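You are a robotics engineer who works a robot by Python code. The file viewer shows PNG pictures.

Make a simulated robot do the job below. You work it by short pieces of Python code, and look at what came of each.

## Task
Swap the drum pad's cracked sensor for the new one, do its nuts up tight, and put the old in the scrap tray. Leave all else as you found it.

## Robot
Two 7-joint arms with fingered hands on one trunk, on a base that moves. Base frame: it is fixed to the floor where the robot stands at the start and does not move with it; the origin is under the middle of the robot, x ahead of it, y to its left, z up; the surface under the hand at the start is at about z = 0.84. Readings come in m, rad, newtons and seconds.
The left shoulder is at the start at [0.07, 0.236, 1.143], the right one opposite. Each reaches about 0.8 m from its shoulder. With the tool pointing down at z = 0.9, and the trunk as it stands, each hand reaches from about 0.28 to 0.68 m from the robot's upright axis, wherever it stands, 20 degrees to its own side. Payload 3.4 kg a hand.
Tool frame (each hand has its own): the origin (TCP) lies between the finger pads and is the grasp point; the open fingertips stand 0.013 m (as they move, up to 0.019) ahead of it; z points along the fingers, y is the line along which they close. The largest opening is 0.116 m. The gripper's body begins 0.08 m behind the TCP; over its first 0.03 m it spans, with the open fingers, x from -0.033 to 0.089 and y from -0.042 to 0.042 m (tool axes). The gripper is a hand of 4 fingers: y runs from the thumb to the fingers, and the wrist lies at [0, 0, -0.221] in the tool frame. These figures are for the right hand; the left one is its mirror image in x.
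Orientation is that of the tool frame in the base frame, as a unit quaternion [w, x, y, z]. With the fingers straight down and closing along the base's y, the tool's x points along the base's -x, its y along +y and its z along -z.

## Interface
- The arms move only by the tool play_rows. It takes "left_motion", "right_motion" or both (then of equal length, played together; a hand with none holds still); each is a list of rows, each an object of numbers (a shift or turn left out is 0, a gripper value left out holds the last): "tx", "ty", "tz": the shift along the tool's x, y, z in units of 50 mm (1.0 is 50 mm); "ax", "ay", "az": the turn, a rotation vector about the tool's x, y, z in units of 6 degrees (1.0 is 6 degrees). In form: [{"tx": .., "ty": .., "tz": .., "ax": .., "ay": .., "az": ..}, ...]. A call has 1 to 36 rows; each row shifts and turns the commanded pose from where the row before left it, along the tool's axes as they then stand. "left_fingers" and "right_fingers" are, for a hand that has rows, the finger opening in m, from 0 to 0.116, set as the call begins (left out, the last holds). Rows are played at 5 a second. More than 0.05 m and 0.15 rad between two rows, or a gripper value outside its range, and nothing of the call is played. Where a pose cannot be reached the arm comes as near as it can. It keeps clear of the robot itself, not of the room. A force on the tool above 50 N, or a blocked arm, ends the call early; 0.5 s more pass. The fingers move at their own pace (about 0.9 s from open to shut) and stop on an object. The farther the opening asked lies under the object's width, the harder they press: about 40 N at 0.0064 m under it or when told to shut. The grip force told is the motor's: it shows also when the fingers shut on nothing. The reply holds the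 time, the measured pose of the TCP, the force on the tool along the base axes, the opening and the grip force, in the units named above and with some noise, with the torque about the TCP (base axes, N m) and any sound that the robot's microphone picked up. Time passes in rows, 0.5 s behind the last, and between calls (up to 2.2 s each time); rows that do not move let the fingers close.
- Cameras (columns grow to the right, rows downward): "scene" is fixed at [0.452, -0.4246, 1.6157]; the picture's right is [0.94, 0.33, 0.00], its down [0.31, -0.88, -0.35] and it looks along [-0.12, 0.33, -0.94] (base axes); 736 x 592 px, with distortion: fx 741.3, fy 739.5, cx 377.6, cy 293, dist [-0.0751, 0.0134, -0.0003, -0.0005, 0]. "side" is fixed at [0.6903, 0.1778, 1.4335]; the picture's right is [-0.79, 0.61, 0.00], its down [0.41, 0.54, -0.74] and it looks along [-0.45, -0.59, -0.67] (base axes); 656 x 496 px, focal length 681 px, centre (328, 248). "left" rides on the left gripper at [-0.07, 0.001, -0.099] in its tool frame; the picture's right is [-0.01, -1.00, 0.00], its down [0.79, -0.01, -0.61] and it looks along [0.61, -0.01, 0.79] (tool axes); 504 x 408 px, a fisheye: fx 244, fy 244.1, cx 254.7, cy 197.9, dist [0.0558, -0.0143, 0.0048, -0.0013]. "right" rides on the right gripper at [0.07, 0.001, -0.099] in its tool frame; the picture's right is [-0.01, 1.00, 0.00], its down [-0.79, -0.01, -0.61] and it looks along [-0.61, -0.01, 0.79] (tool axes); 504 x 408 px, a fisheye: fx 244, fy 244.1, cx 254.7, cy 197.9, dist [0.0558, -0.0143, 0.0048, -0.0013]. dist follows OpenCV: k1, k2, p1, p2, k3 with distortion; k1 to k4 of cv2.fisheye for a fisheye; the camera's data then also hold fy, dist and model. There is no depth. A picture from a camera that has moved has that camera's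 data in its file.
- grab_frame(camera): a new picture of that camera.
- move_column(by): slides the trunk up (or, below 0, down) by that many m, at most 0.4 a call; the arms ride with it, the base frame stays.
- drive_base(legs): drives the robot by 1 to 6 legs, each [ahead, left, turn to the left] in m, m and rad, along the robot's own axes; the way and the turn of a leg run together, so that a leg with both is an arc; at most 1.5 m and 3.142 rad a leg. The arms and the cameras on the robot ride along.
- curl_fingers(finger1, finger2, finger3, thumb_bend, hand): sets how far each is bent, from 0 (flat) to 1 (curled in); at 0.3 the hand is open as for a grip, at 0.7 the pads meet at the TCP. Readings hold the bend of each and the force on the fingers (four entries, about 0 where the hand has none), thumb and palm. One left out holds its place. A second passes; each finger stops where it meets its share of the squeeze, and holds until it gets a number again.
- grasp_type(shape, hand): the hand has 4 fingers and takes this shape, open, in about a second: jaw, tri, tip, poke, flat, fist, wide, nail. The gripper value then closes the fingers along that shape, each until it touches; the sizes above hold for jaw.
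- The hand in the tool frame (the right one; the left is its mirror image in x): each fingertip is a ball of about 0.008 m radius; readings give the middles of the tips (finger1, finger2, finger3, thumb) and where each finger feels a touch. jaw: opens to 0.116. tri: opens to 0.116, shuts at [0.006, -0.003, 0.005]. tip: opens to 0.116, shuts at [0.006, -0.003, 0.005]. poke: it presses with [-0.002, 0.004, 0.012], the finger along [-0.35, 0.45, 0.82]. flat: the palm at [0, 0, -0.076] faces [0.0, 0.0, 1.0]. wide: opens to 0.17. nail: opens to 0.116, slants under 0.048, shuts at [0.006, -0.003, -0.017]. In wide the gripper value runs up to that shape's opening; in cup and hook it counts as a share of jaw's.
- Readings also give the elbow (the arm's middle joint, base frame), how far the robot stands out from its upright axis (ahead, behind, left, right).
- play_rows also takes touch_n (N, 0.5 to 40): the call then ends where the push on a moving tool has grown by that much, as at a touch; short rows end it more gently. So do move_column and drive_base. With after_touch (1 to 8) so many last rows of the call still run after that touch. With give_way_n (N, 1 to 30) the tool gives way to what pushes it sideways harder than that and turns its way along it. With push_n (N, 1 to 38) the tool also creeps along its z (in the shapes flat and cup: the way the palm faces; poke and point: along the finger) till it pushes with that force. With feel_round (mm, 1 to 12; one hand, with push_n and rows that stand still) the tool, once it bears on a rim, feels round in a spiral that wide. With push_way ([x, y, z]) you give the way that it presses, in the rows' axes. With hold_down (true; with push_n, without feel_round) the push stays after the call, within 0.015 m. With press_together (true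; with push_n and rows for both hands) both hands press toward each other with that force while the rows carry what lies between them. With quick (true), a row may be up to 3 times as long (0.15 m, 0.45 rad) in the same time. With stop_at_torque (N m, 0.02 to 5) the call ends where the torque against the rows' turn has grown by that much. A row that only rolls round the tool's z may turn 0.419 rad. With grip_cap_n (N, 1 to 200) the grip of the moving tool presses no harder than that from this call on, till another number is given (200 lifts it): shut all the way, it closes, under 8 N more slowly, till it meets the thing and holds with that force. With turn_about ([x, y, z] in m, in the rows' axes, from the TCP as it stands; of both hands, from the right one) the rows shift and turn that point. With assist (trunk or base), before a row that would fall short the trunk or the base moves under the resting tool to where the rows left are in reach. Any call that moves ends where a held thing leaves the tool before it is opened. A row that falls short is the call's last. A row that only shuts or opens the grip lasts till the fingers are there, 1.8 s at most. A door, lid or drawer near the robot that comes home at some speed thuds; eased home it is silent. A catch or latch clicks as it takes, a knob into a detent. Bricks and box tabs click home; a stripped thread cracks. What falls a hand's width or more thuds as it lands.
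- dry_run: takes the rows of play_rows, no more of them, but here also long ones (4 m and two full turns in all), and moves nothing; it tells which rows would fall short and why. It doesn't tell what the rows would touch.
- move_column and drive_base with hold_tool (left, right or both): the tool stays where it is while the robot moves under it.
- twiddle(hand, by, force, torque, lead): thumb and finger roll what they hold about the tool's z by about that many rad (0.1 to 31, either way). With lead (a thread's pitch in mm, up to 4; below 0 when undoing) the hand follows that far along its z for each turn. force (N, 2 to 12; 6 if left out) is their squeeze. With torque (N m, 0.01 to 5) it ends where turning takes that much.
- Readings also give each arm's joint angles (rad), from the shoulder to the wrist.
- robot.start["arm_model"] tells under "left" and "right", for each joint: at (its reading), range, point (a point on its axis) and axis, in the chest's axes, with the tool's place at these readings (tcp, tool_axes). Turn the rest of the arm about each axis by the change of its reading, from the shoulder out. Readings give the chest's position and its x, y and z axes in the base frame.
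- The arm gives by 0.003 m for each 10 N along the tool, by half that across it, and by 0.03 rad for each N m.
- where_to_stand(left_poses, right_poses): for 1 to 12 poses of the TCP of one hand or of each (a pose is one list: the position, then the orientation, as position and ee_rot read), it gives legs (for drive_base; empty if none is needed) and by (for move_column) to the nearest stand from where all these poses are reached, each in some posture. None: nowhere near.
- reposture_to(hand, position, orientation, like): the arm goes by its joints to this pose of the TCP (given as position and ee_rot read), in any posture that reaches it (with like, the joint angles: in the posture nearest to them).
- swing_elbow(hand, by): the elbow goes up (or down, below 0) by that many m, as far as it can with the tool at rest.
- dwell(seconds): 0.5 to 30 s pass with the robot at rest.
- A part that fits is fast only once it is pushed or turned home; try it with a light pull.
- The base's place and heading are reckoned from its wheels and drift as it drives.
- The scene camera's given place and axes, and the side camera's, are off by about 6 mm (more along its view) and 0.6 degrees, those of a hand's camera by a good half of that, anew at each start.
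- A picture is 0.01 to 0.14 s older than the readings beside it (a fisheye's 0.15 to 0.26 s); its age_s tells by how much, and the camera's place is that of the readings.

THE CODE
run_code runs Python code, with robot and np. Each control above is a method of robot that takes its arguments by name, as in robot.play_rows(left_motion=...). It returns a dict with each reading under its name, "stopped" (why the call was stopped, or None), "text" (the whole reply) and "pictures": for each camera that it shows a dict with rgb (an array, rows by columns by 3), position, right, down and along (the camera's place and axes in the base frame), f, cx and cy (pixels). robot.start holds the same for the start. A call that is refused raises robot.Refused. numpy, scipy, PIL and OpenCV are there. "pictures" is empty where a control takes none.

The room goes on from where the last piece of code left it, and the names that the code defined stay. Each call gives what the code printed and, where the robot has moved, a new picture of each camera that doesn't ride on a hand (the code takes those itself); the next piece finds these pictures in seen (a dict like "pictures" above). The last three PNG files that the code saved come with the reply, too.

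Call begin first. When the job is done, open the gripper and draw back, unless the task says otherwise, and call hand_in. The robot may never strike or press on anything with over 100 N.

Request:
begin()

```text
The code runs in /workdir/runs/start0.
time_s: 0.0
left_position: [0.4107, -0.0058, 1.0116]
left_ee_rot: [0.0, 0.0, 1.0, 0.001]
left_force: [0.1, -0.1, 0.6]
left_torque: [0.01, 0.02, -0.01]
left_opening: 0.1158
left_grasp_force: 0.1
left_shape: jaw
left_bend: [0.3, 0.3, 0.3, 0.3]
left_finger forces: [0.0, 0.1, 0.0, 0.1, 0.0, 0.0]
left_fingertips: [[-0.0189, 0.0668, 0.0052], [0.0199, 0.0663, 0.005], [0.0187, -0.0653, 0.0051], [-0.0194, -0.0658, 0.0048]]
left_joint angles: [1.548, 0.26, -1.269, 1.698, -1.557, 1.868, -0.134]
left_elbow: [0.3407, 0.2794, 1.1469]
right_position: [0.3784, -0.4252, 1.0399]
right_ee_rot: [-0.001, 0.0, 1.0, 0.001]
right_force: [-0.1, 0.5, 0.4]
right_torque: [0.02, -0.02, -0.02]
right_opening: 0.1162
right_grasp_force: 0.0
right_shape: jaw
right_bend: [0.3, 0.3, 0.3, 0.3]
right_finger forces: [0.0, 0.1, 0.0, 0.1, 0.1, 0.0]
right_fingertips: [[0.0182, 0.0663, 0.004], [-0.0189, 0.0661, 0.0046], [-0.0188, -0.066, 0.0052], [0.0186, -0.0662, 0.0047]]
right_joint angles: [-0.035, 1.634, 0.372, 1.922, -1.391, 1.862, 1.962]
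right_elbow: [0.0998, -0.5072, 1.1714]
trunk travel left (down, up): [-0.65, 0.29]
robot x, y, heading: [-0.0013, -0.0002, -0.002]
stands out: [0.507, 0.263, 0.34, 0.572]
chest position: [0.002, -0.0016, 1.1433]
chest axes: [[1.0, 0.0, -0.0024], [0.0, 1.0, 0.0015], [0.0024, -0.0015, 1.0]]
at 0 s; pictures: scene, side
```

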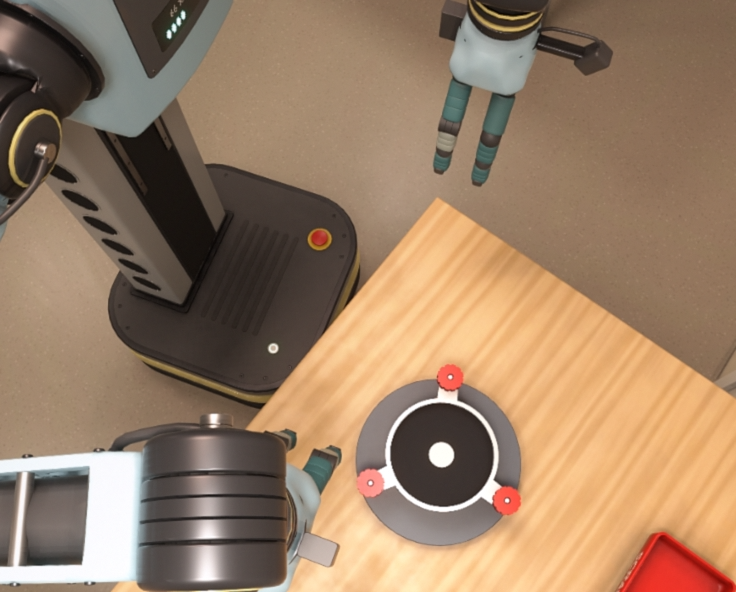

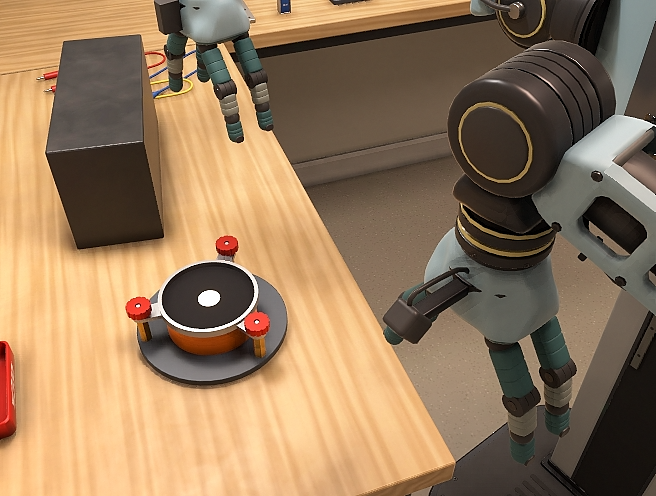

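```python
from PIL import Image
import cv2, json
print(robot.start.keys())
print(robot.start['arm_model'])
def save(p,name,scale=1,crop=None):
    im=Image.fromarray(p['rgb'].astype(np.uint8))
    if crop: im=im.crop(crop)
    if scale!=1: im=im.resize((int(im.width*scale),int(im.height*scale)),Image.LANCZOS)
    im.save(name)
for c in ['left','right']:
    r=robot.grab_frame(camera=c)
    p=r['pictures'][c]
    print({k:v for k,v in p.items() if k!='rgb'})
    save(p,c+'.png',2)
print({k:v for k,v in robot.start['pictures']['scene'].items() if k!='rgb'})
print({k:v for k,v in robot.start['pictures']['side'].items() if k!='rgb'})
print(r.keys())
```

```text
dict_keys(['stopped', 'text', 'time_s', 'left_position', 'left_ee_rot', 'left_force', 'left_torque', 'left_opening', 'left_grasp_force', 'left_shape', 'left_bend', 'left_finger forces', 'left_fingertips', 'left_joint angles', 'left_elbow', 'right_position', 'right_ee_rot', 'right_force', 'right_torque', 'right_opening', 'right_grasp_force', 'right_shape', 'right_bend', 'right_finger forces', 'right_fingertips', 'right_joint angles', 'right_elbow', 'trunk travel left (down, up)', 'robot x, y, heading', 'stands out', 'chest position', 'chest axes', 'pictures', 'arm_model'])
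{'left': {'at': [1.54758, 0.25936, -1.26868, 1.69751, -1.55718, 1.8668, -0.13422], 'range': [[-1.15192, 2.96706], [-0.40143, 2.56563], [-2.56563, 2.56563], [0.03491, 2.51327], [-2.86234, 2.86234], [-2.00713, 2.00713], [-3.00197, 3.00197]], 'point': [[0.0673, 0.1709, 0.0], [0.0673, 0.2378, -0.0001], [0.1466, 0.2589, -0.0018], [0.3388, 0.2815, 0.0027], [0.3795, 0.1935, 0.0317], [0.4057, -0.002, 0.0924], [0.4059, -0.0021, 0.0374]], 'axis': [[0.0, -1.0, 0.0015], [0.0208, 0.0015, 0.9998], [-0.9663, -0.2564, 0.0205], [0.0564, -0.289, -0.9557], [-0.1268, 0.9474, -0.294], [0.991, 0.1339, 0.0038], [-0.0041, 0.0018, 1.0]], 'slides': [False, False, False, False, False, False, False], 'tcp': [0.4066, -0.0024, -0.129], 'tool_axes': [[-1.0, 0.0, -0.0041], [0.0, 1.0, -0.0018], [0.0041, -0.0018, -1.0]]}, 'right': {'at': [-0.03456, 1.63345, 0.37245, 1.92231, -1.3905, 1.86279, 1.9614], 'range': [[-1.15192, 2.96706], [-0.40143, 2.56563], [-2.56563, 2.56563], [0.03491, 2.51327], [-2.86234, 2.86234], [-2.00713, 2.00713], [-3.00197, 3.00197]], 'point': [[0.0673, -0.1674, 0.0005], [0.0673, -0.2343, 0.0006], [0.0675, -0.3162, 0.0059], [0.0949, -0.5066, 0.0277], [0.1901, -0.4977, 0.0609], [0.3726, -0.4223, 0.1209], [0.3728, -0.4224, 0.0659]], 'axis': [[0.0, -1.0, 0.0015], [-0.9995, 0.0001, 0.0322], [0.002, -0.9979, 0.0641], [-0.3337, 0.0598, 0.9408], [0.8843, 0.3655, 0.2904], [-0.3811, 0.9245, -0.0033], [0.0037, -0.002, -1.0]], 'slides': [False, False, False, False, False, False, False], 'tcp': [0.3735, -0.4227, -0.1006], 'tool_axes': [[-1.0, -0.0003, -0.0037], [-0.0003, 1.0, -0.002], [0.0037, -0.002, -1.0]]}}
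{'position': array([ 0.481 , -0.0058,  1.11  ]), 'right': array([ 0.009 , -1.    , -0.0012]), 'down': array([-0.794 , -0.0079,  0.6079]), 'along': array([-0.6079, -0.0045, -0.794 ]), 'f': 244.0, 'cx': 254.7, 'cy': 197.9, 'fy': 244.1, 'dist': array([ 0.0558, -0.0143,  0.0048, -0.0013]), 'model': 'fisheye', 'age_s': 0.157}
{'position': array([ 0.3083, -0.425 ,  1.1392]), 'right': array([9.e-03, 1.e+00, 4.e-04]), 'down': array([ 0.7963, -0.0074,  0.6049]), 'along': array([ 0.6049, -0.0051, -0.7964]), 'f': 244.0, 'cx': 254.7, 'cy': 197.9, 'fy': 244.1, 'dist': array([ 0.0558, -0.0143,  0.0048, -0.0013]), 'model': 'fisheye', 'age_s': 0.251}
{'position': array([ 0.452 , -0.4246,  1.6157]), 'right': array([0.9427, 0.3336, 0.    ]), 'down': array([ 0.3126, -0.8835, -0.3489]), 'along': array([-0.1164,  0.3289, -0.9372]), 'f': 741.3, 'cx': 377.6, 'cy': 293.0, 'fy': 739.5, 'dist': array([-0.0751,  0.0134, -0.0003, -0.0005,  0.    ]), 'model': 'radial', 'age_s': 0.045}
{'position': array([0.6903, 0.1778, 1.4335]), 'right': array([-0.7935,  0.6086,  0.    ]), 'down': array([ 0.4106,  0.5353, -0.7381]), 'along': array([-0.4492, -0.5857, -0.6747]), 'f': 681.4, 'cx': 328.0, 'cy': 248.0, 'age_s': 0.024}
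dict_keys(['stopped', 'text', 'taken', 'pictures'])
at 0 s; pictures: left.png, right.png
```

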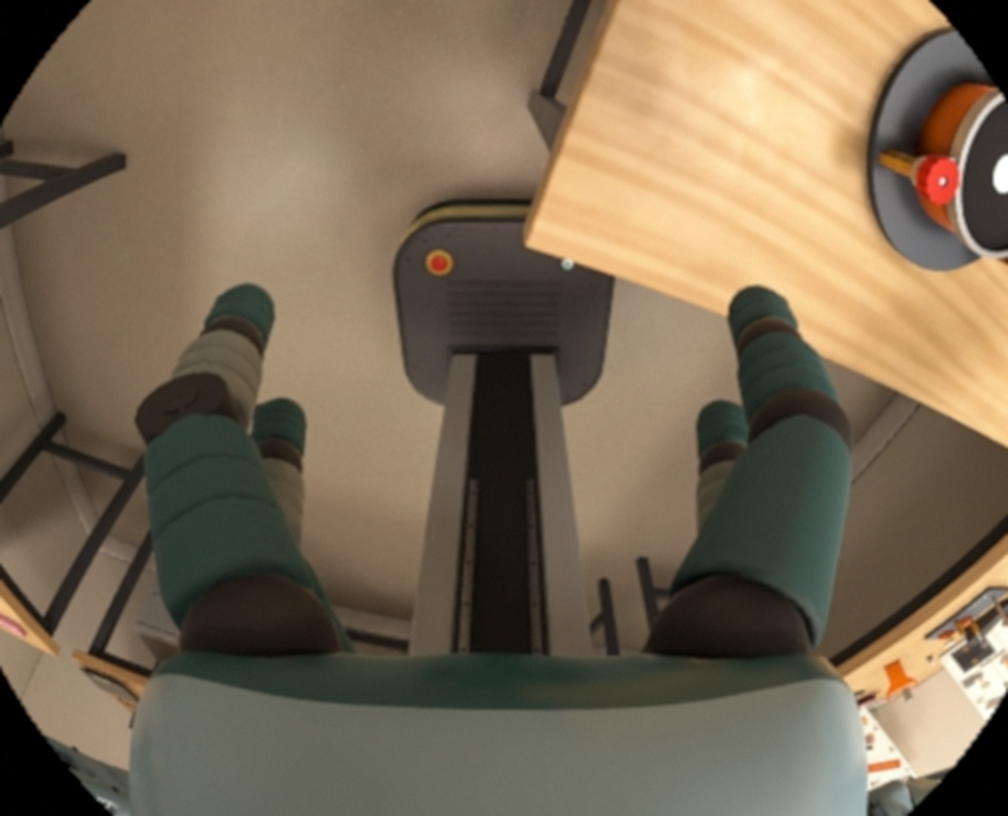

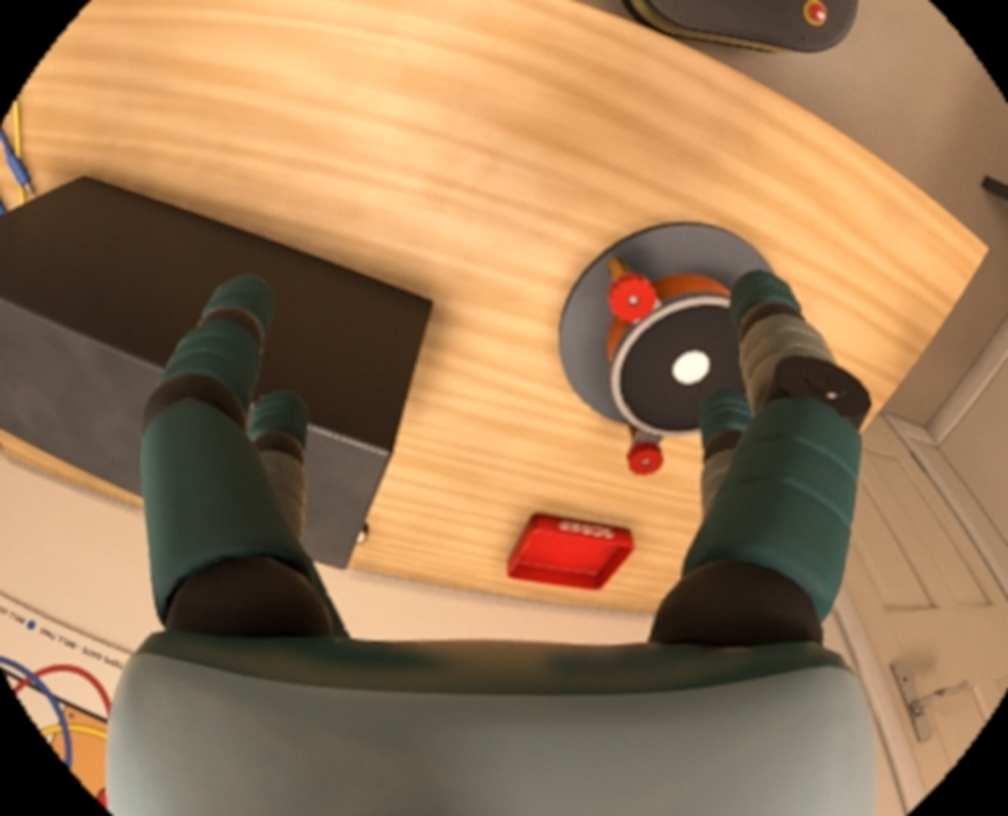

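```python
from scipy.spatial.transform import Rotation as Rot
def ray(p,u,v):
    fx=p['f']; fy=p.get('fy',fx)
    K=np.array([[fx,0,p['cx']],[0,fy,p['cy']],[0,0,1.]])
    pt=np.array([[[u,v]]],float)
    m=p.get('model')
    if m=='fisheye':
        xd=np.array([(u-p['cx'])/fx,(v-p['cy'])/fy]); td=np.linalg.norm(xd); th=td
        k=p['dist']
        for i in range(30):
            th=td/(1+k[0]*th**2+k[1]*th**4+k[2]*th**6+k[3]*th**8)
        d=np.r_[xd/max(td,1e-9)*np.sin(th),np.cos(th)]
    elif m=='radial':
        x=cv2.undistortPoints(pt,K,np.array(p['dist']))[0,0]; d=np.r_[x,1]
    else:
        d=np.array([(u-p['cx'])/fx,(v-p['cy'])/fy,1])
    w=d[0]*np.array(p['right'])+d[1]*np.array(p['down'])+d[2]*np.array(p['along'])
    return np.array(p['position']),w/np.linalg.norm(w)
def proj(p,X):
    X=np.array(X,float)-p['position']
    c=np.array([X@p['right'],X@p['down'],X@p['along']])
    fx=p['f']; fy=p.get('fy',fx); m=p.get('model')
    if m=='fisheye':
        r=np.hypot(c[0],c[1]); th=np.arctan2(r,c[2]); k=p['dist']
        td=th*(1+k[0]*th**2+k[1]*th**4+k[2]*th**6+k[3]*th**8)
        x=c[:2]/max(r,1e-12)*td
    elif m=='radial':
        x=c[:2]/c[2]; r2=x@x; k=p['dist']
        x=x*(1+k[0]*r2+k[1]*r2*r2)+np.array([2*k[2]*x[0]*x[1]+k[3]*(r2+2*x[0]**2),k[2]*(r2+2*x[1]**2)+2*k[3]*x[0]*x[1]])
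    else: x=c[:2]/c[2]
    return np.array([fx*x[0]+p['cx'],fy*x[1]+p['cy']])
def onz(p,u,v,z):
    o,d=ray(p,u,v); return o+d*(z-o[2])/d[2]
def tri(obs):
    A=np.zeros((3,3));b=np.zeros(3);rs=[]
    for p,u,v in obs:
        o,d=ray(p,u,v); M=np.eye(3)-np.outer(d,d); A+=M;b+=M@o; rs.append((o,M))
    X=np.linalg.solve(A,b)
    return X,[round(float(np.linalg.norm(M@(X-o))),4) for o,M in rs]
np.set_printoptions(precision=4,suppress=True,linewidth=150)
S0=robot.start['pictures']['scene']; D0=robot.start['pictures']['side']
R0=robot.grab_frame(camera='right')['pictures']['right']; L0=robot.grab_frame(camera='left')['pictures']['left']
print('A',tri([(S0,450.5,377),(D0,257,322)]), tri([(S0,450.5,377),(D0,257,322),(L0,471,90.5)]))
print('B',tri([(S0,507,500.5),(D0,138,306)]),tri([(S0,507,500.5),(D0,138,306),(R0,323,230.5)]))
print('C',tri([(S0,370.5,483),(D0,227,243)]),tri([(S0,370.5,483),(D0,227,243),(R0,316.5,150)]))
print('ctr',tri([(S0,441,454.5),(D0,209,298)]),tri([(S0,441,454.5),(D0,209,298),(R0,345.5,184)]))
print('corner',tri([(S0,439,198),(D0,455,463)]),tri([(S0,439,198),(D0,455,463),(L0,263,122),(R0,494,124)]))
for n,uv in dict(b1=(216,150),b2=(42,89),thing=(181,266),t1=(268,258),t2=(314,264),t3=(300,293),t4=(254,287)).items():
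    print(n,onz(R0,*uv,0.84))
print('box',onz(D0,163,238,.84),onz(D0,77,248,.84))
save(S0,'a.png',4,(340,350,540,560)); save(D0,'b.png',4,(110,220,310,400)); save(R0,'c.png',5,(130,200,330,320))
```

```text
A (array([ 0.4628, -0.2354,  0.9048]), [0.0022, 0.0022]) (array([ 0.4623, -0.2346,  0.9002]), [0.002, 0.0043, 0.0033])
B (array([ 0.5493, -0.3309,  0.9038]), [0.0026, 0.0026]) (array([ 0.5488, -0.3312,  0.9019]), [0.0022, 0.0033, 0.0014])
C (array([ 0.4235, -0.3582,  0.9051]), [0.0027, 0.0027]) (array([ 0.4231, -0.3587,  0.904 ]), [0.0027, 0.0028, 0.0006])
ctr (array([ 0.4784, -0.3083,  0.8896]), [0.0028, 0.0028]) (array([ 0.478 , -0.3089,  0.8883]), [0.0029, 0.0029, 0.0007])
corner (array([ 0.3854, -0.0188,  0.8442]), [0.0013, 0.0013]) (array([ 0.384 , -0.0178,  0.8393]), [0.0022, 0.0029, 0.0019, 0.0019])
b1 [ 0.4532 -0.4788  0.84  ]
b2 [ 0.3328 -0.7361  0.84  ]
thing [ 0.7118 -0.5817  0.84  ]
t1 [ 0.6819 -0.4025  0.84  ]
t2 [ 0.7054 -0.3078  0.84  ]
t3 [ 0.8187 -0.3224  0.84  ]
t4 [ 0.7868 -0.4307  0.84  ]
box [ 0.4551 -0.4846  0.84  ] [ 0.5523 -0.5346  0.84  ]
at 0 s; pictures: a.png, b.png, c.png
```

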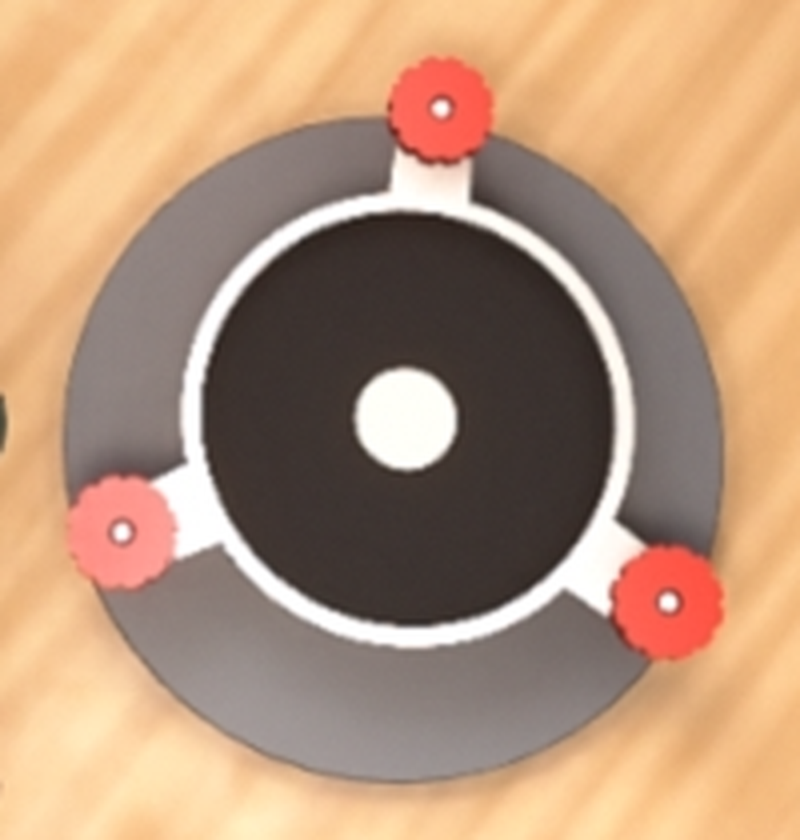

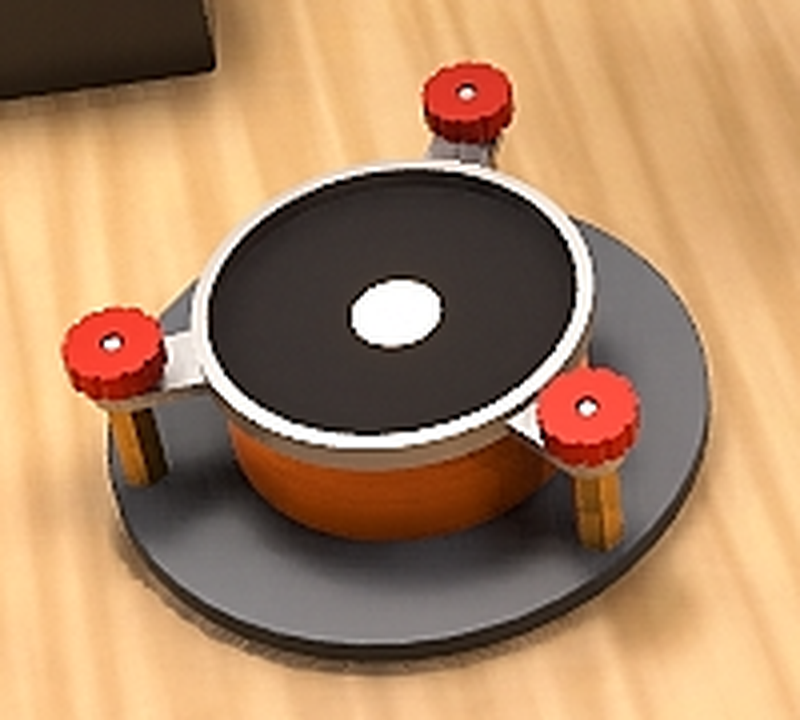

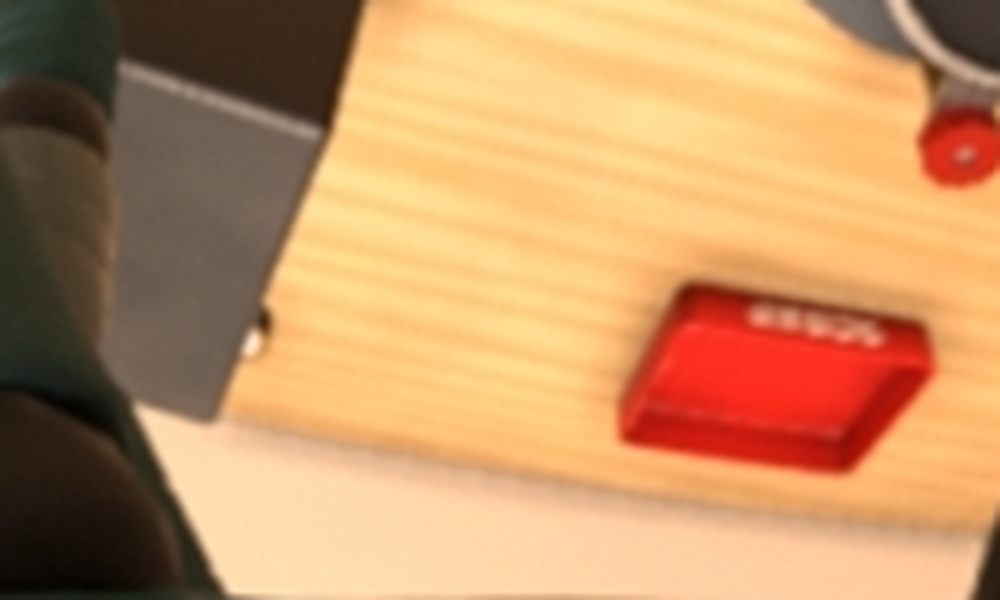

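```python
print('boxtop',tri([(D0,141,142),(R0,195,226)]), tri([(D0,46,153),(R0,173,284)]))
ST=dict(robot.start)
def upd(r):
    global ST
    for k,v in r.items():
        if k not in('pictures',): ST[k]=v
    return r
def q2R(q): return Rot.from_quat([q[1],q[2],q[3],q[0]]).as_matrix()
def R2q(R):
    q=Rot.from_matrix(R).as_quat(); return [float(q[3]),float(q[0]),float(q[1]),float(q[2])]
def pose(h): return np.array(ST[h+'_position'],float), q2R(ST[h+'_ee_rot'])
Rdown=np.diag([-1.,1,-1])
def Rz(deg): return Rot.from_euler('z',deg,degrees=True).as_matrix()
def RD(yaw): return Rz(yaw)@Rdown
def yawof(R):
    return np.degrees(np.arctan2(-R[0,1],R[1,1]))
def mkrows(p0,R0,p1,R1,step=0.03,astep=0.12,n=None):
    p0=np.array(p0,float);p1=np.array(p1,float)
    rv=Rot.from_matrix(R0.T@R1).as_rotvec()
    if n is None: n=int(max(1,np.ceil(np.linalg.norm(p1-p0)/step),np.ceil(np.linalg.norm(rv)/astep)))
    rows=[];R=R0.copy();dR=Rot.from_rotvec(rv/n).as_matrix()
    for i in range(n):
        t=R.T@((p1-p0)/n)/0.05; a=np.degrees(rv/n)/6
        rows.append(dict(tx=float(t[0]),ty=float(t[1]),tz=float(t[2]),ax=float(a[0]),ay=float(a[1]),az=float(a[2])))
        R=R@dR
    return rows
def brief(h,r=None):
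    p,R=pose(h)
    print(h,'t',ST['time_s'],'p',p,'yaw %.1f'%yawof(R),'z',R[:,2],'F',ST[h+'_force'],'T',ST[h+'_torque'],'open',ST[h+'_opening'],'grip',ST[h+'_grasp_force'],'stop',ST.get('stopped'))
def extra(r):
    keys=set(k for k in r.keys())
    for l in r['text'].split('\n'):
        k=l.split(':')[0]
        if k not in ST0keys: print('  >>',l)
ST0keys=set(robot.start.keys())
def play(h,rows,fingers=None,**kw):
    a={h+'_motion':rows}
    if fingers is not None: a[h+'_fingers']=fingers
    r=upd(robot.play_rows(**a,**kw)); extra(r); return r
def goto(h,p1,R1=None,step=0.03,astep=0.12,fingers=None,quiet=False,**kw):
    p0,R0=pose(h)
    if R1 is None: R1=R0
    rows=mkrows(p0,R0,p1,R1,step,astep)
    while rows:
        r=play(h,rows[:36],fingers,**kw); rows=rows[36:]
        if r['stopped']: break
    if not quiet: brief(h)
    return r
def dry(h,p1,R1):
    p0,R0=pose(h)
    r=robot.dry_run(**{h+'_motion':mkrows(p0,R0,p1,R1,0.04,0.14)[:36]}); print(r['text'])
def cam(c):
    return robot.grab_frame(camera=c)['pictures'][c]
dry('right',[0.5,-0.52,1.13],RD(0))
r=goto('right',[0.3784,-0.4252,1.13],RD(0))
r=goto('right',[0.52,-0.5,1.13],RD(0))
print(r['text'])
R1=cam('right'); save(R1,'a.png',2)
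```

```text
boxtop (array([ 0.4556, -0.4805,  0.9893]), [0.0032, 0.0032]) (array([ 0.5518, -0.5253,  0.9891]), [0.0032, 0.0032])
every row is in reach
right fingertips at the last pose, as now bent (base frame): [[0.479, -0.453, 1.126], [0.517, -0.453, 1.126], [0.517, -0.585, 1.126], [0.479, -0.585, 1.126]]
  >> right joints allow a turn about the tool's z of: [1.396, -4.887]
right t 2.0 p [ 0.3762 -0.4252  1.13  ] yaw -0.0 z [-0.002  0.002 -1.   ] F [-0.5, 0.4, -0.2] T [-0.01, -0.01, 0.01] open 0.1162 grip 0.1 stop None
  >> right joints allow a turn about the tool's z of: [1.745, -4.363]
right t 3.8 p [ 0.521  -0.4987  1.132 ] yaw -0.0 z [ 0.    -0.002 -1.   ] F [0.5, 0.6, -0.4] T [0.02, 0.0, 0.0] open 0.1162 grip 0.1 stop None
time_s: 3.8
left_position: [0.4108, -0.0056, 1.0117]
left_ee_rot: [-0.001, 0.0, 1.0, 0.001]
left_force: [-0.4, 0.0, 0.4]
left_torque: [0.04, -0.02, 0.0]
left_opening: 0.1158
left_grasp_force: 0.1
left_shape: jaw
left_bend: [0.3, 0.3, 0.3, 0.3]
left_finger forces: [0.0, 0.1, 0.1, 0.0, 0.0, 0.0]
left_fingertips: [[-0.0189, 0.0668, 0.0052], [0.0199, 0.0663, 0.005], [0.0187, -0.0653, 0.0051], [-0.0194, -0.0658, 0.0048]]
left_joint angles: [1.55, 0.258, -1.267, 1.698, -1.555, 1.869, -0.133]
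left_elbow: [0.3431, 0.2767, 1.1435]
right_position: [0.521, -0.4987, 1.132]
right_ee_rot: [0.0, 0.0, 1.0, -0.001]
right_force: [0.5, 0.6, -0.4]
right_torque: [0.02, 0.0, 0.0]
right_opening: 0.1162
right_grasp_force: 0.1
right_shape: jaw
right_bend: [0.3, 0.3, 0.3, 0.3]
right_finger forces: [0.1, 0.0, 0.0, 0.0, 0.0, 0.0]
right_fingertips: [[0.0182, 0.0663, 0.004], [-0.0189, 0.0661, 0.0046], [-0.0188, -0.066, 0.0052], [0.0186, -0.0662, 0.0047]]
right_joint angles: [-0.754, 2.421, 0.541, 0.73, -0.894, 1.752, 1.328]
right_elbow: [0.2357, -0.4066, 1.2824]
right joints allow a turn about the tool's z of: [1.745, -4.363]
trunk travel left (down, up): [-0.65, 0.29]
robot x, y, heading: [-0.0013, -0.0002, -0.002]
stands out: [0.563, 0.263, 0.34, 0.576]
chest position: [0.0024, -0.0021, 1.1427]
chest axes: [[1.0, 0.0, -0.003], [0.0, 1.0, 0.0014], [0.003, -0.0014, 1.0]]
at 4 s; pictures: scene, side, a.png
```

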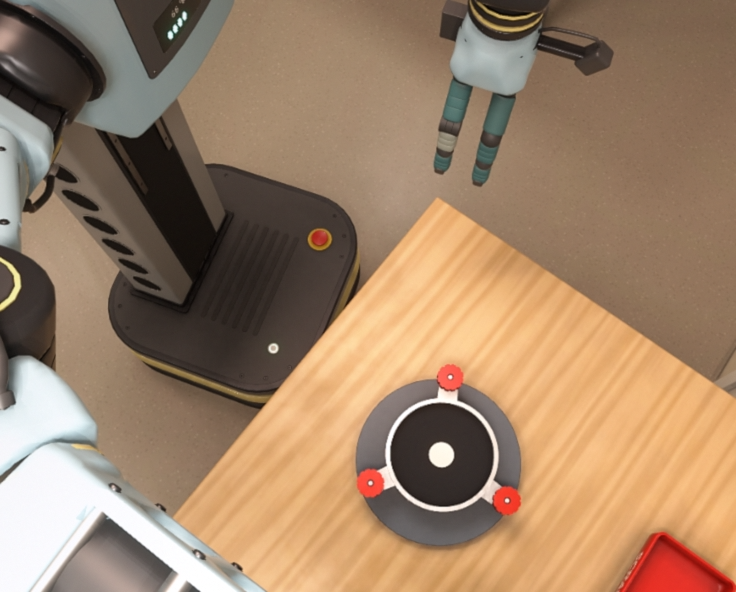

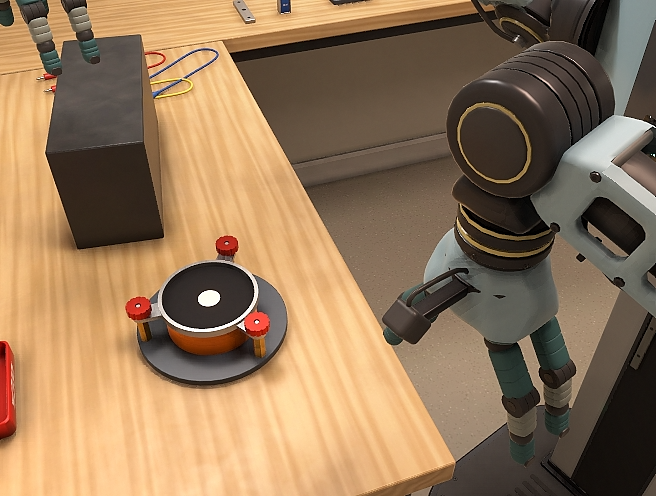

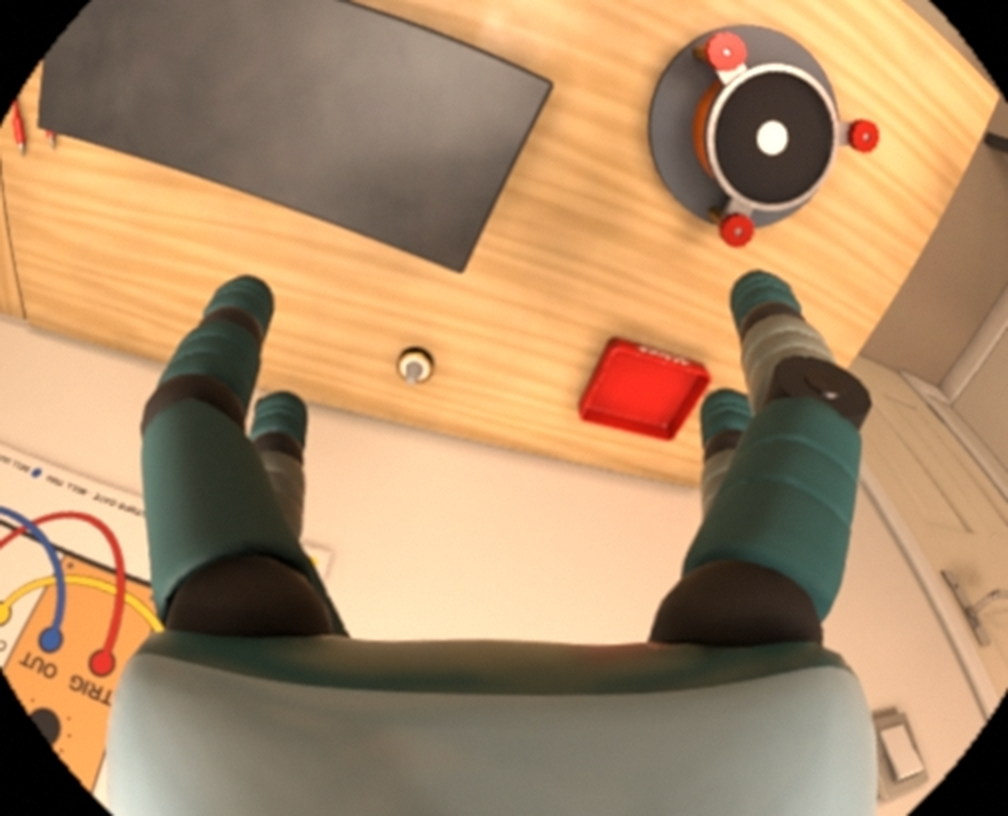

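```python
save(R1,'a.png',10,(170,150,250,220))
print('sensor',onz(R1,207.5,182,0.85),onz(R1,206.5,187,0.87))
for uv in [(306,169),(355,186),(336,218),(290,207)]: print('tray',onz(R1,*uv,0.865))
for uv in [(20,162),(160,205),(345,243)]: print('back edge',onz(R1,*uv,0.84))
for uv in [(276,42),(231,136),(19,63)]: print('boxtop',onz(R1,*uv,0.989))
for uv in [(455,463),(222,42),(300,212)]: print('front edge',onz(D0,*uv,0.84))
for uv in [(439,198),(180,510),(730,394)]: print('edge',onz(S0,*uv,0.84))
print(onz(R1,363,26,0.903),onz(R1,432,67.5,0.903),onz(R1,368.5,115.5,0.903))
def P7(p,R): return [float(x) for x in p]+R2q(R)
for yaw in [0,-25,-60,-90,60]:
    print(yaw,robot.where_to_stand(right_poses=[P7([0.69,-0.58,0.86],RD(yaw)),P7([0.69,-0.58,1.0],RD(yaw)),P7([0.478,-0.308,0.86],RD(yaw)),P7([0.74,-0.36,0.87],RD(yaw))])['text'])
```

```text
sensor [ 0.7028 -0.5915  0.85  ] [ 0.7004 -0.5899  0.87  ]
tray [ 0.6664 -0.4118  0.865 ]
tray [ 0.7022 -0.311   0.865 ]
tray [ 0.7833 -0.3333  0.865 ]
tray [ 0.7524 -0.4335  0.865 ]
back edge [ 0.6354 -1.0743  0.84  ]
back edge [ 0.7669 -0.7072  0.84  ]
back edge [ 0.8908 -0.2795  0.84  ]
boxtop [ 0.4564 -0.4804  0.989 ]
boxtop [ 0.552  -0.5258  0.989 ]
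boxtop [ 0.4301 -0.782   0.989 ]
front edge [ 0.3846 -0.0206  0.84  ]
front edge [ 0.099  -0.9291  0.84  ]
front edge [ 0.2811 -0.4188  0.84  ]
edge [ 0.3838 -0.0158  0.84  ]
edge [ 0.245 -0.442  0.84 ]
edge [ 0.7542 -0.1354  0.84  ]
[ 0.4279 -0.3628  0.903 ] [ 0.4651 -0.244   0.903 ] [ 0.5511 -0.3356  0.903 ]
0 legs: [[0.15, -0.225, 0.0], [0.0, 0.0, 0.262]]
by: 0.0
-25 legs: [[0.15, -0.225, 0.0], [0.0, 0.0, 0.262]]
by: 0.0
-60 legs: [[0.15, -0.225, 0.0], [0.0, 0.0, 0.262]]
by: 0.0
-90 legs: [[0.15, -0.225, 0.0], [0.0, 0.0, 0.262]]
by: 0.0
60 legs: [[0.15, -0.225, 0.0], [0.0, 0.0, 0.262]]
by: 0.0
at 4 s; pictures: scene, side, a.png
```

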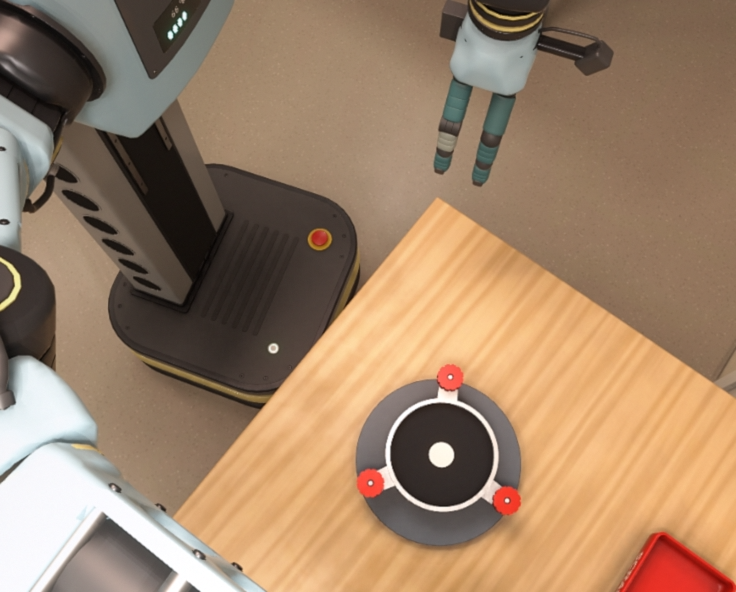

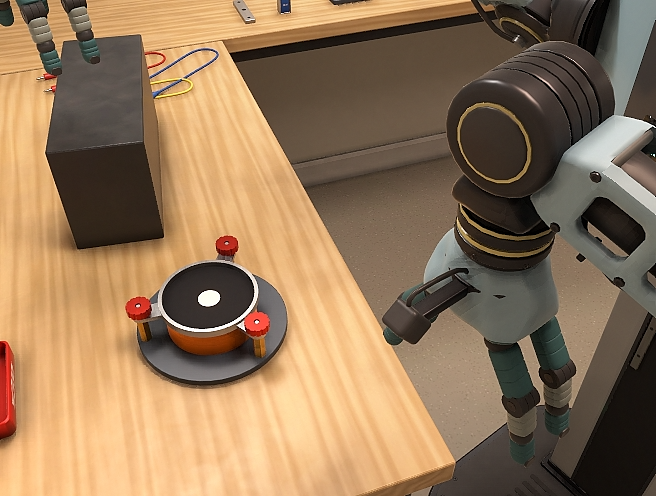

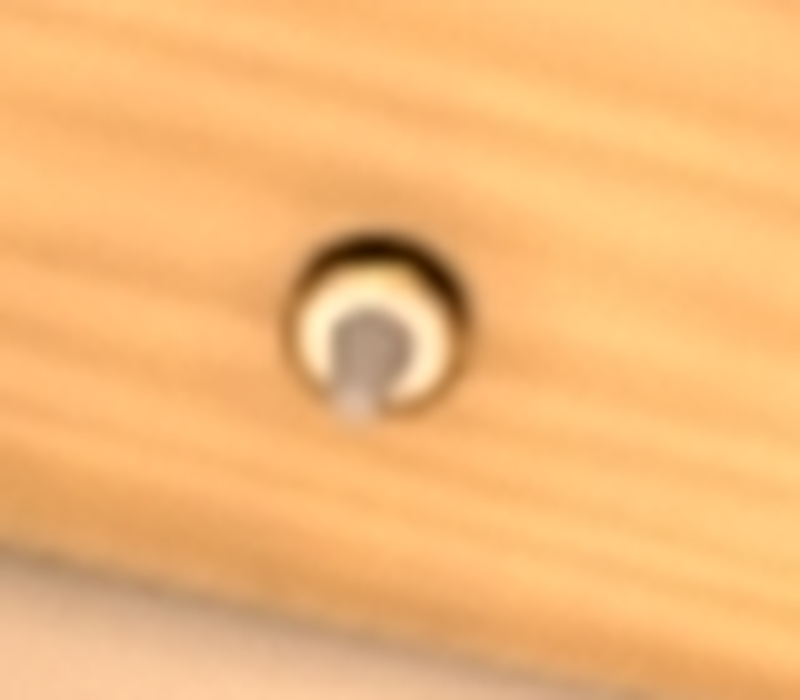

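```python
print('leg foot',onz(L0,267,49,0.0),onz(L0,280,52,0.0))
r=goto('right',[0.40,-0.36,1.13],RD(0))
r=goto('left',[0.41,0.0,1.10],RD(0))
r=goto('left',[0.38,0.2,1.10],RD(0))
L1=cam('left'); save(L1,'a.png',2)
R2=cam('right'); save(R2,'b.png',2)
print(ST['stands out'],ST['left_elbow'],ST['right_elbow'])
```

```text
leg foot [ 0.4214 -0.0568  0.    ] [ 0.4103 -0.1123  0.    ]
  >> right joints allow a turn about the tool's z of: [1.222, -5.061]
right t 5.8 p [ 0.3997 -0.3619  1.1289] yaw -0.0 z [ 0.004 -0.004 -1.   ] F [-1.2, 0.6, -0.1] T [0.04, 0.04, -0.05] open 0.1162 grip 0.2 stop None
  >> left joints allow a turn about the tool's z of: [2.793, -3.84]
left t 7.7 p [0.4061 0.0022 1.1   ] yaw -0.0 z [-0.002  0.002 -1.   ] F [0.7, 0.4, 0.6] T [0.02, 0.0, -0.02] open 0.1158 grip 0.0 stop None
  >> left joints allow a turn about the tool's z of: [2.618, -3.491]
left t 9.7 p [0.3824 0.1994 1.0982] yaw -0.0 z [ 0.002  0.    -1.   ] F [-0.2, 0.1, -0.5] T [0.03, 0.06, -0.02] open 0.1158 grip 0.1 stop None
[0.477, 0.263, 0.512, 0.541] [0.2318, 0.4464, 1.2161] [0.1154, -0.4643, 1.2894]
at 10 s; pictures: scene, side, a.png, b.png
```

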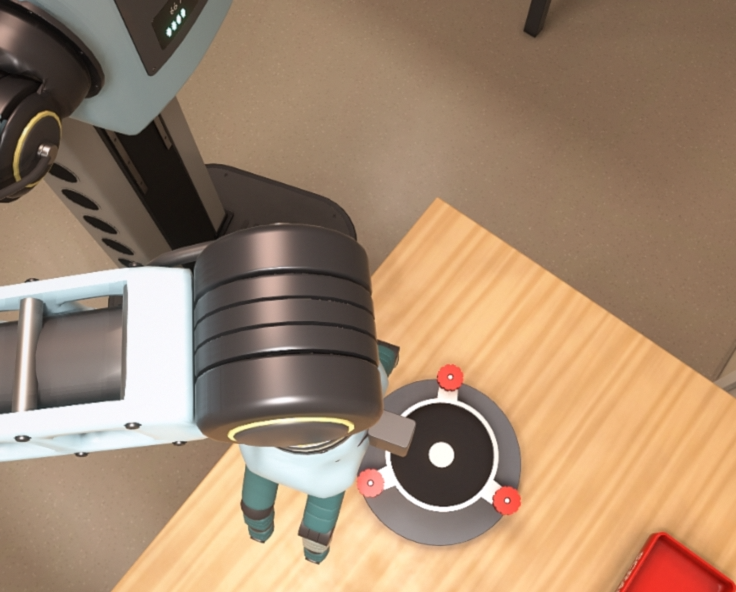

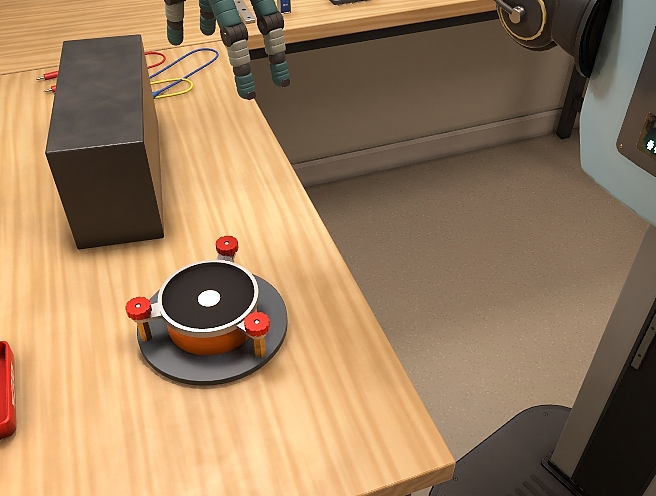

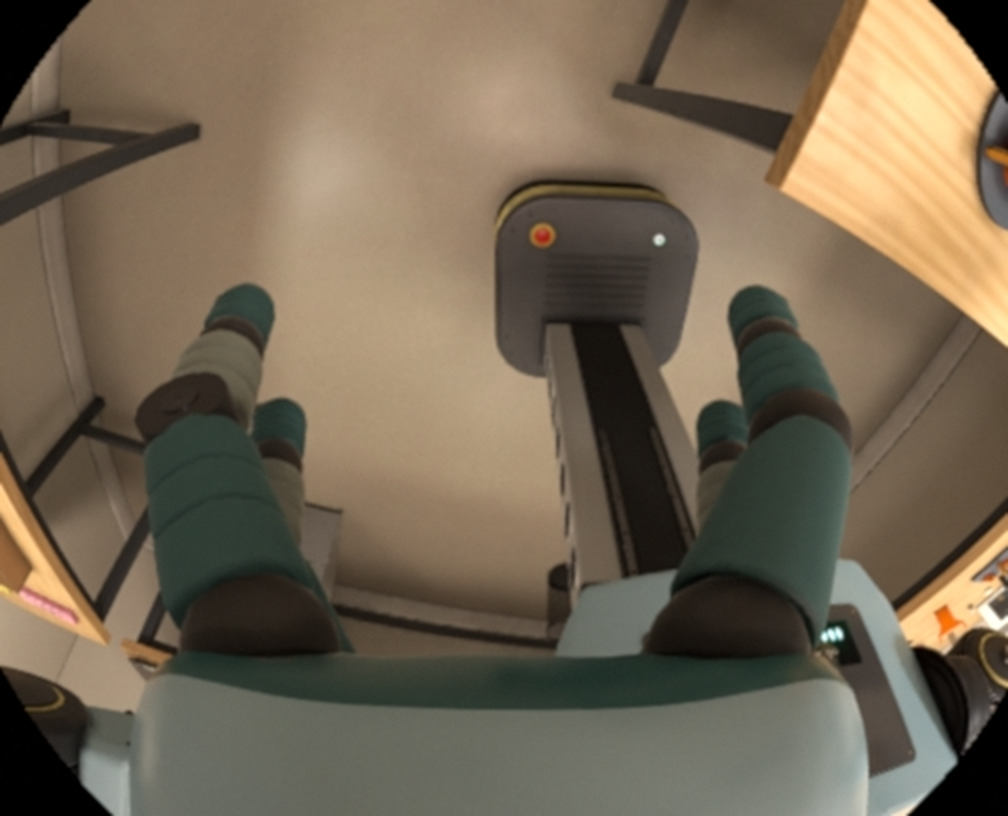

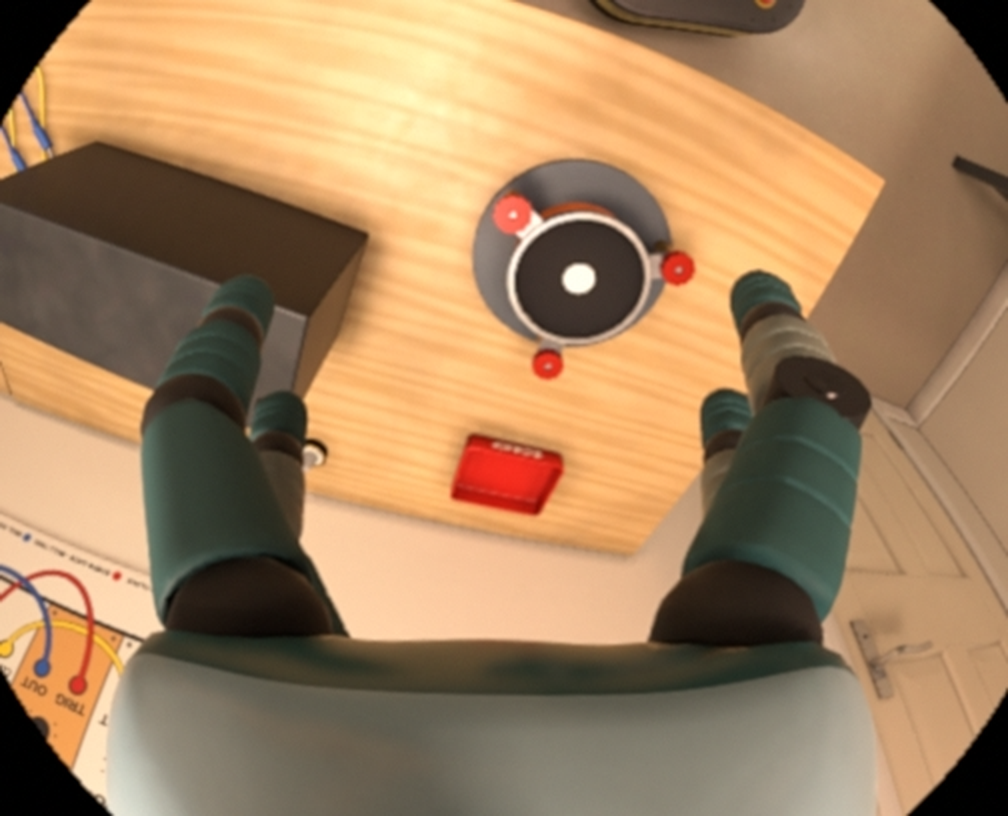

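```python
r=upd(robot.drive_base(legs=[[0.0,-0.25,0.0],[0.09,0,0],[0,0,0.087]]))
print(r['text'])
```

```text
time_s: 12.8
left_position: [0.4558, -0.01, 1.0978]
left_ee_rot: [0.0, -0.042, 0.999, -0.004]
left_force: [1.1, 0.0, 0.3]
left_torque: [-0.01, 0.01, 0.03]
left_opening: 0.1158
left_grasp_force: 0.1
left_shape: jaw
left_bend: [0.3, 0.3, 0.3, 0.3]
left_finger forces: [0.1, 0.0, 0.0, 0.0, 0.0, 0.0]
left_fingertips: [[-0.0189, 0.0668, 0.0052], [0.0199, 0.0663, 0.005], [0.0187, -0.0653, 0.0051], [-0.0194, -0.0658, 0.0048]]
left_joint angles: [1.943, 0.972, -1.405, 2.014, -1.161, 1.888, -0.443]
left_elbow: [0.284, 0.22, 1.2167]
right_position: [0.523, -0.5667, 1.1277]
right_ee_rot: [0.0, -0.042, 0.999, -0.003]
right_force: [0.8, 1.1, 0.6]
right_torque: [-0.01, 0.03, 0.0]
right_opening: 0.1162
right_grasp_force: 0.1
right_shape: jaw
right_bend: [0.3, 0.3, 0.3, 0.3]
right_finger forces: [0.1, 0.0, 0.0, 0.1, 0.1, 0.1]
right_fingertips: [[0.0182, 0.0663, 0.004], [-0.0189, 0.0661, 0.0046], [-0.0188, -0.066, 0.0052], [0.0186, -0.0662, 0.0047]]
right_joint angles: [-0.143, 2.103, 0.48, 1.798, -0.986, 1.717, 2.011]
right_elbow: [0.2472, -0.6961, 1.2914]
trunk travel left (down, up): [-0.651, 0.289]
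robot x, y, heading: [0.0902, -0.2423, 0.085]
stands out: [0.48, 0.263, 0.514, 0.538]
chest position: [0.0953, -0.2409, 1.1447]
chest axes: [[0.9963, 0.0859, -0.0045], [-0.0859, 0.9963, -0.0011], [0.0043, 0.0015, 1.0]]
at 13 s; pictures: scene, side
```

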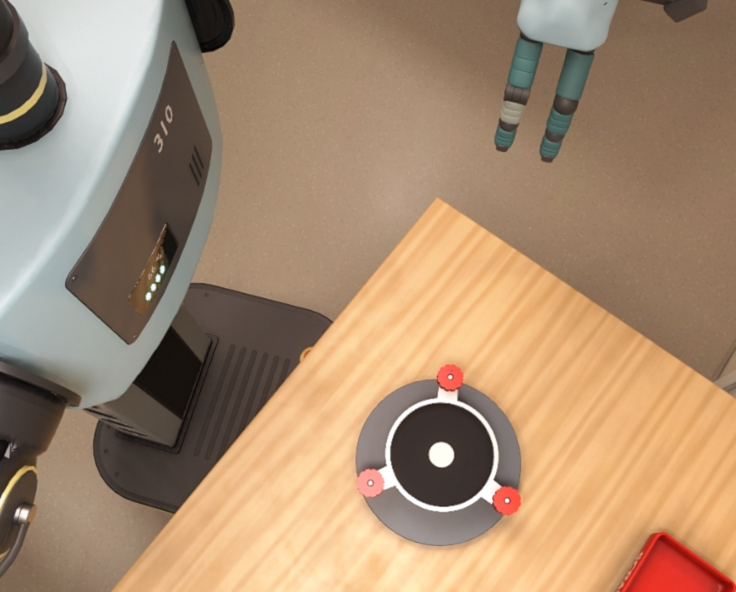

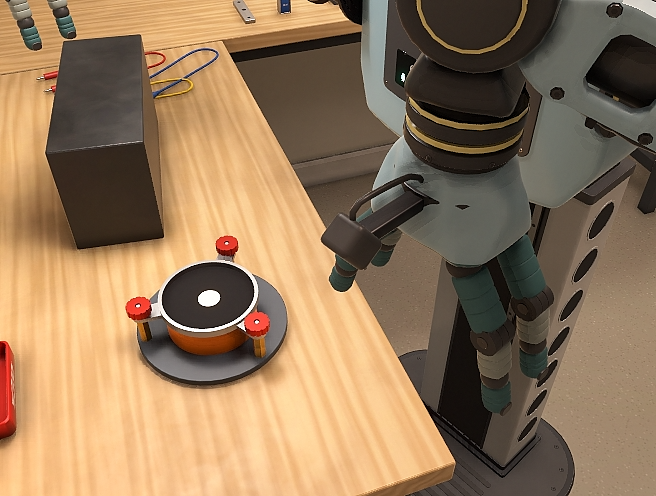

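```python
for n,p in dict(sens=[0.70,-0.59,0.85],tray=[0.715,-0.375,0.86],A=[0.463,-0.236,0.90],B=[0.549,-0.331,0.9],C=[0.4235,-0.358,0.9],Cup=[0.4235,-0.358,1.0]).items():
    print(n,robot.where_to_stand(right_poses=[P7(p,RD(0))])['text'].replace('\n',' '))
dry('right',[0.68,-0.59,1.03],RD(0))
r=goto('right',[0.66,-0.59,1.08],RD(0))
R3=cam('right'); save(R3,'a.png',2)
print(ST['right_elbow'],ST['right_joint angles'])
```

```text
sens legs: [[0.075, -0.075, 0.0]] by: 0.0
tray legs: [[0.0, 0.0, 0.524]] by: 0.0
A legs: [] by: 0.0
B legs: [] by: 0.0
C legs: [] by: 0.0
Cup legs: [] by: 0.0
every row is in reach
right fingertips at the last pose, as now bent (base frame): [[0.658, -0.526, 1.026], [0.696, -0.525, 1.026], [0.696, -0.657, 1.026], [0.658, -0.658, 1.025]]
  >> right joints allow a turn about the tool's z of: [1.222, -4.887]
right t 15.0 p [ 0.6575 -0.5925  1.0793] yaw 0.1 z [ 0.004  0.002 -1.   ] F [-0.5, -0.2, -0.9] T [-0.03, 0.01, -0.01] open 0.1162 grip 0.1 stop None
[0.3505, -0.6274, 1.2954] [-0.689, 2.414, 0.552, 1.178, -0.881, 1.531, 1.761]
at 15 s; pictures: scene, side, a.png
```

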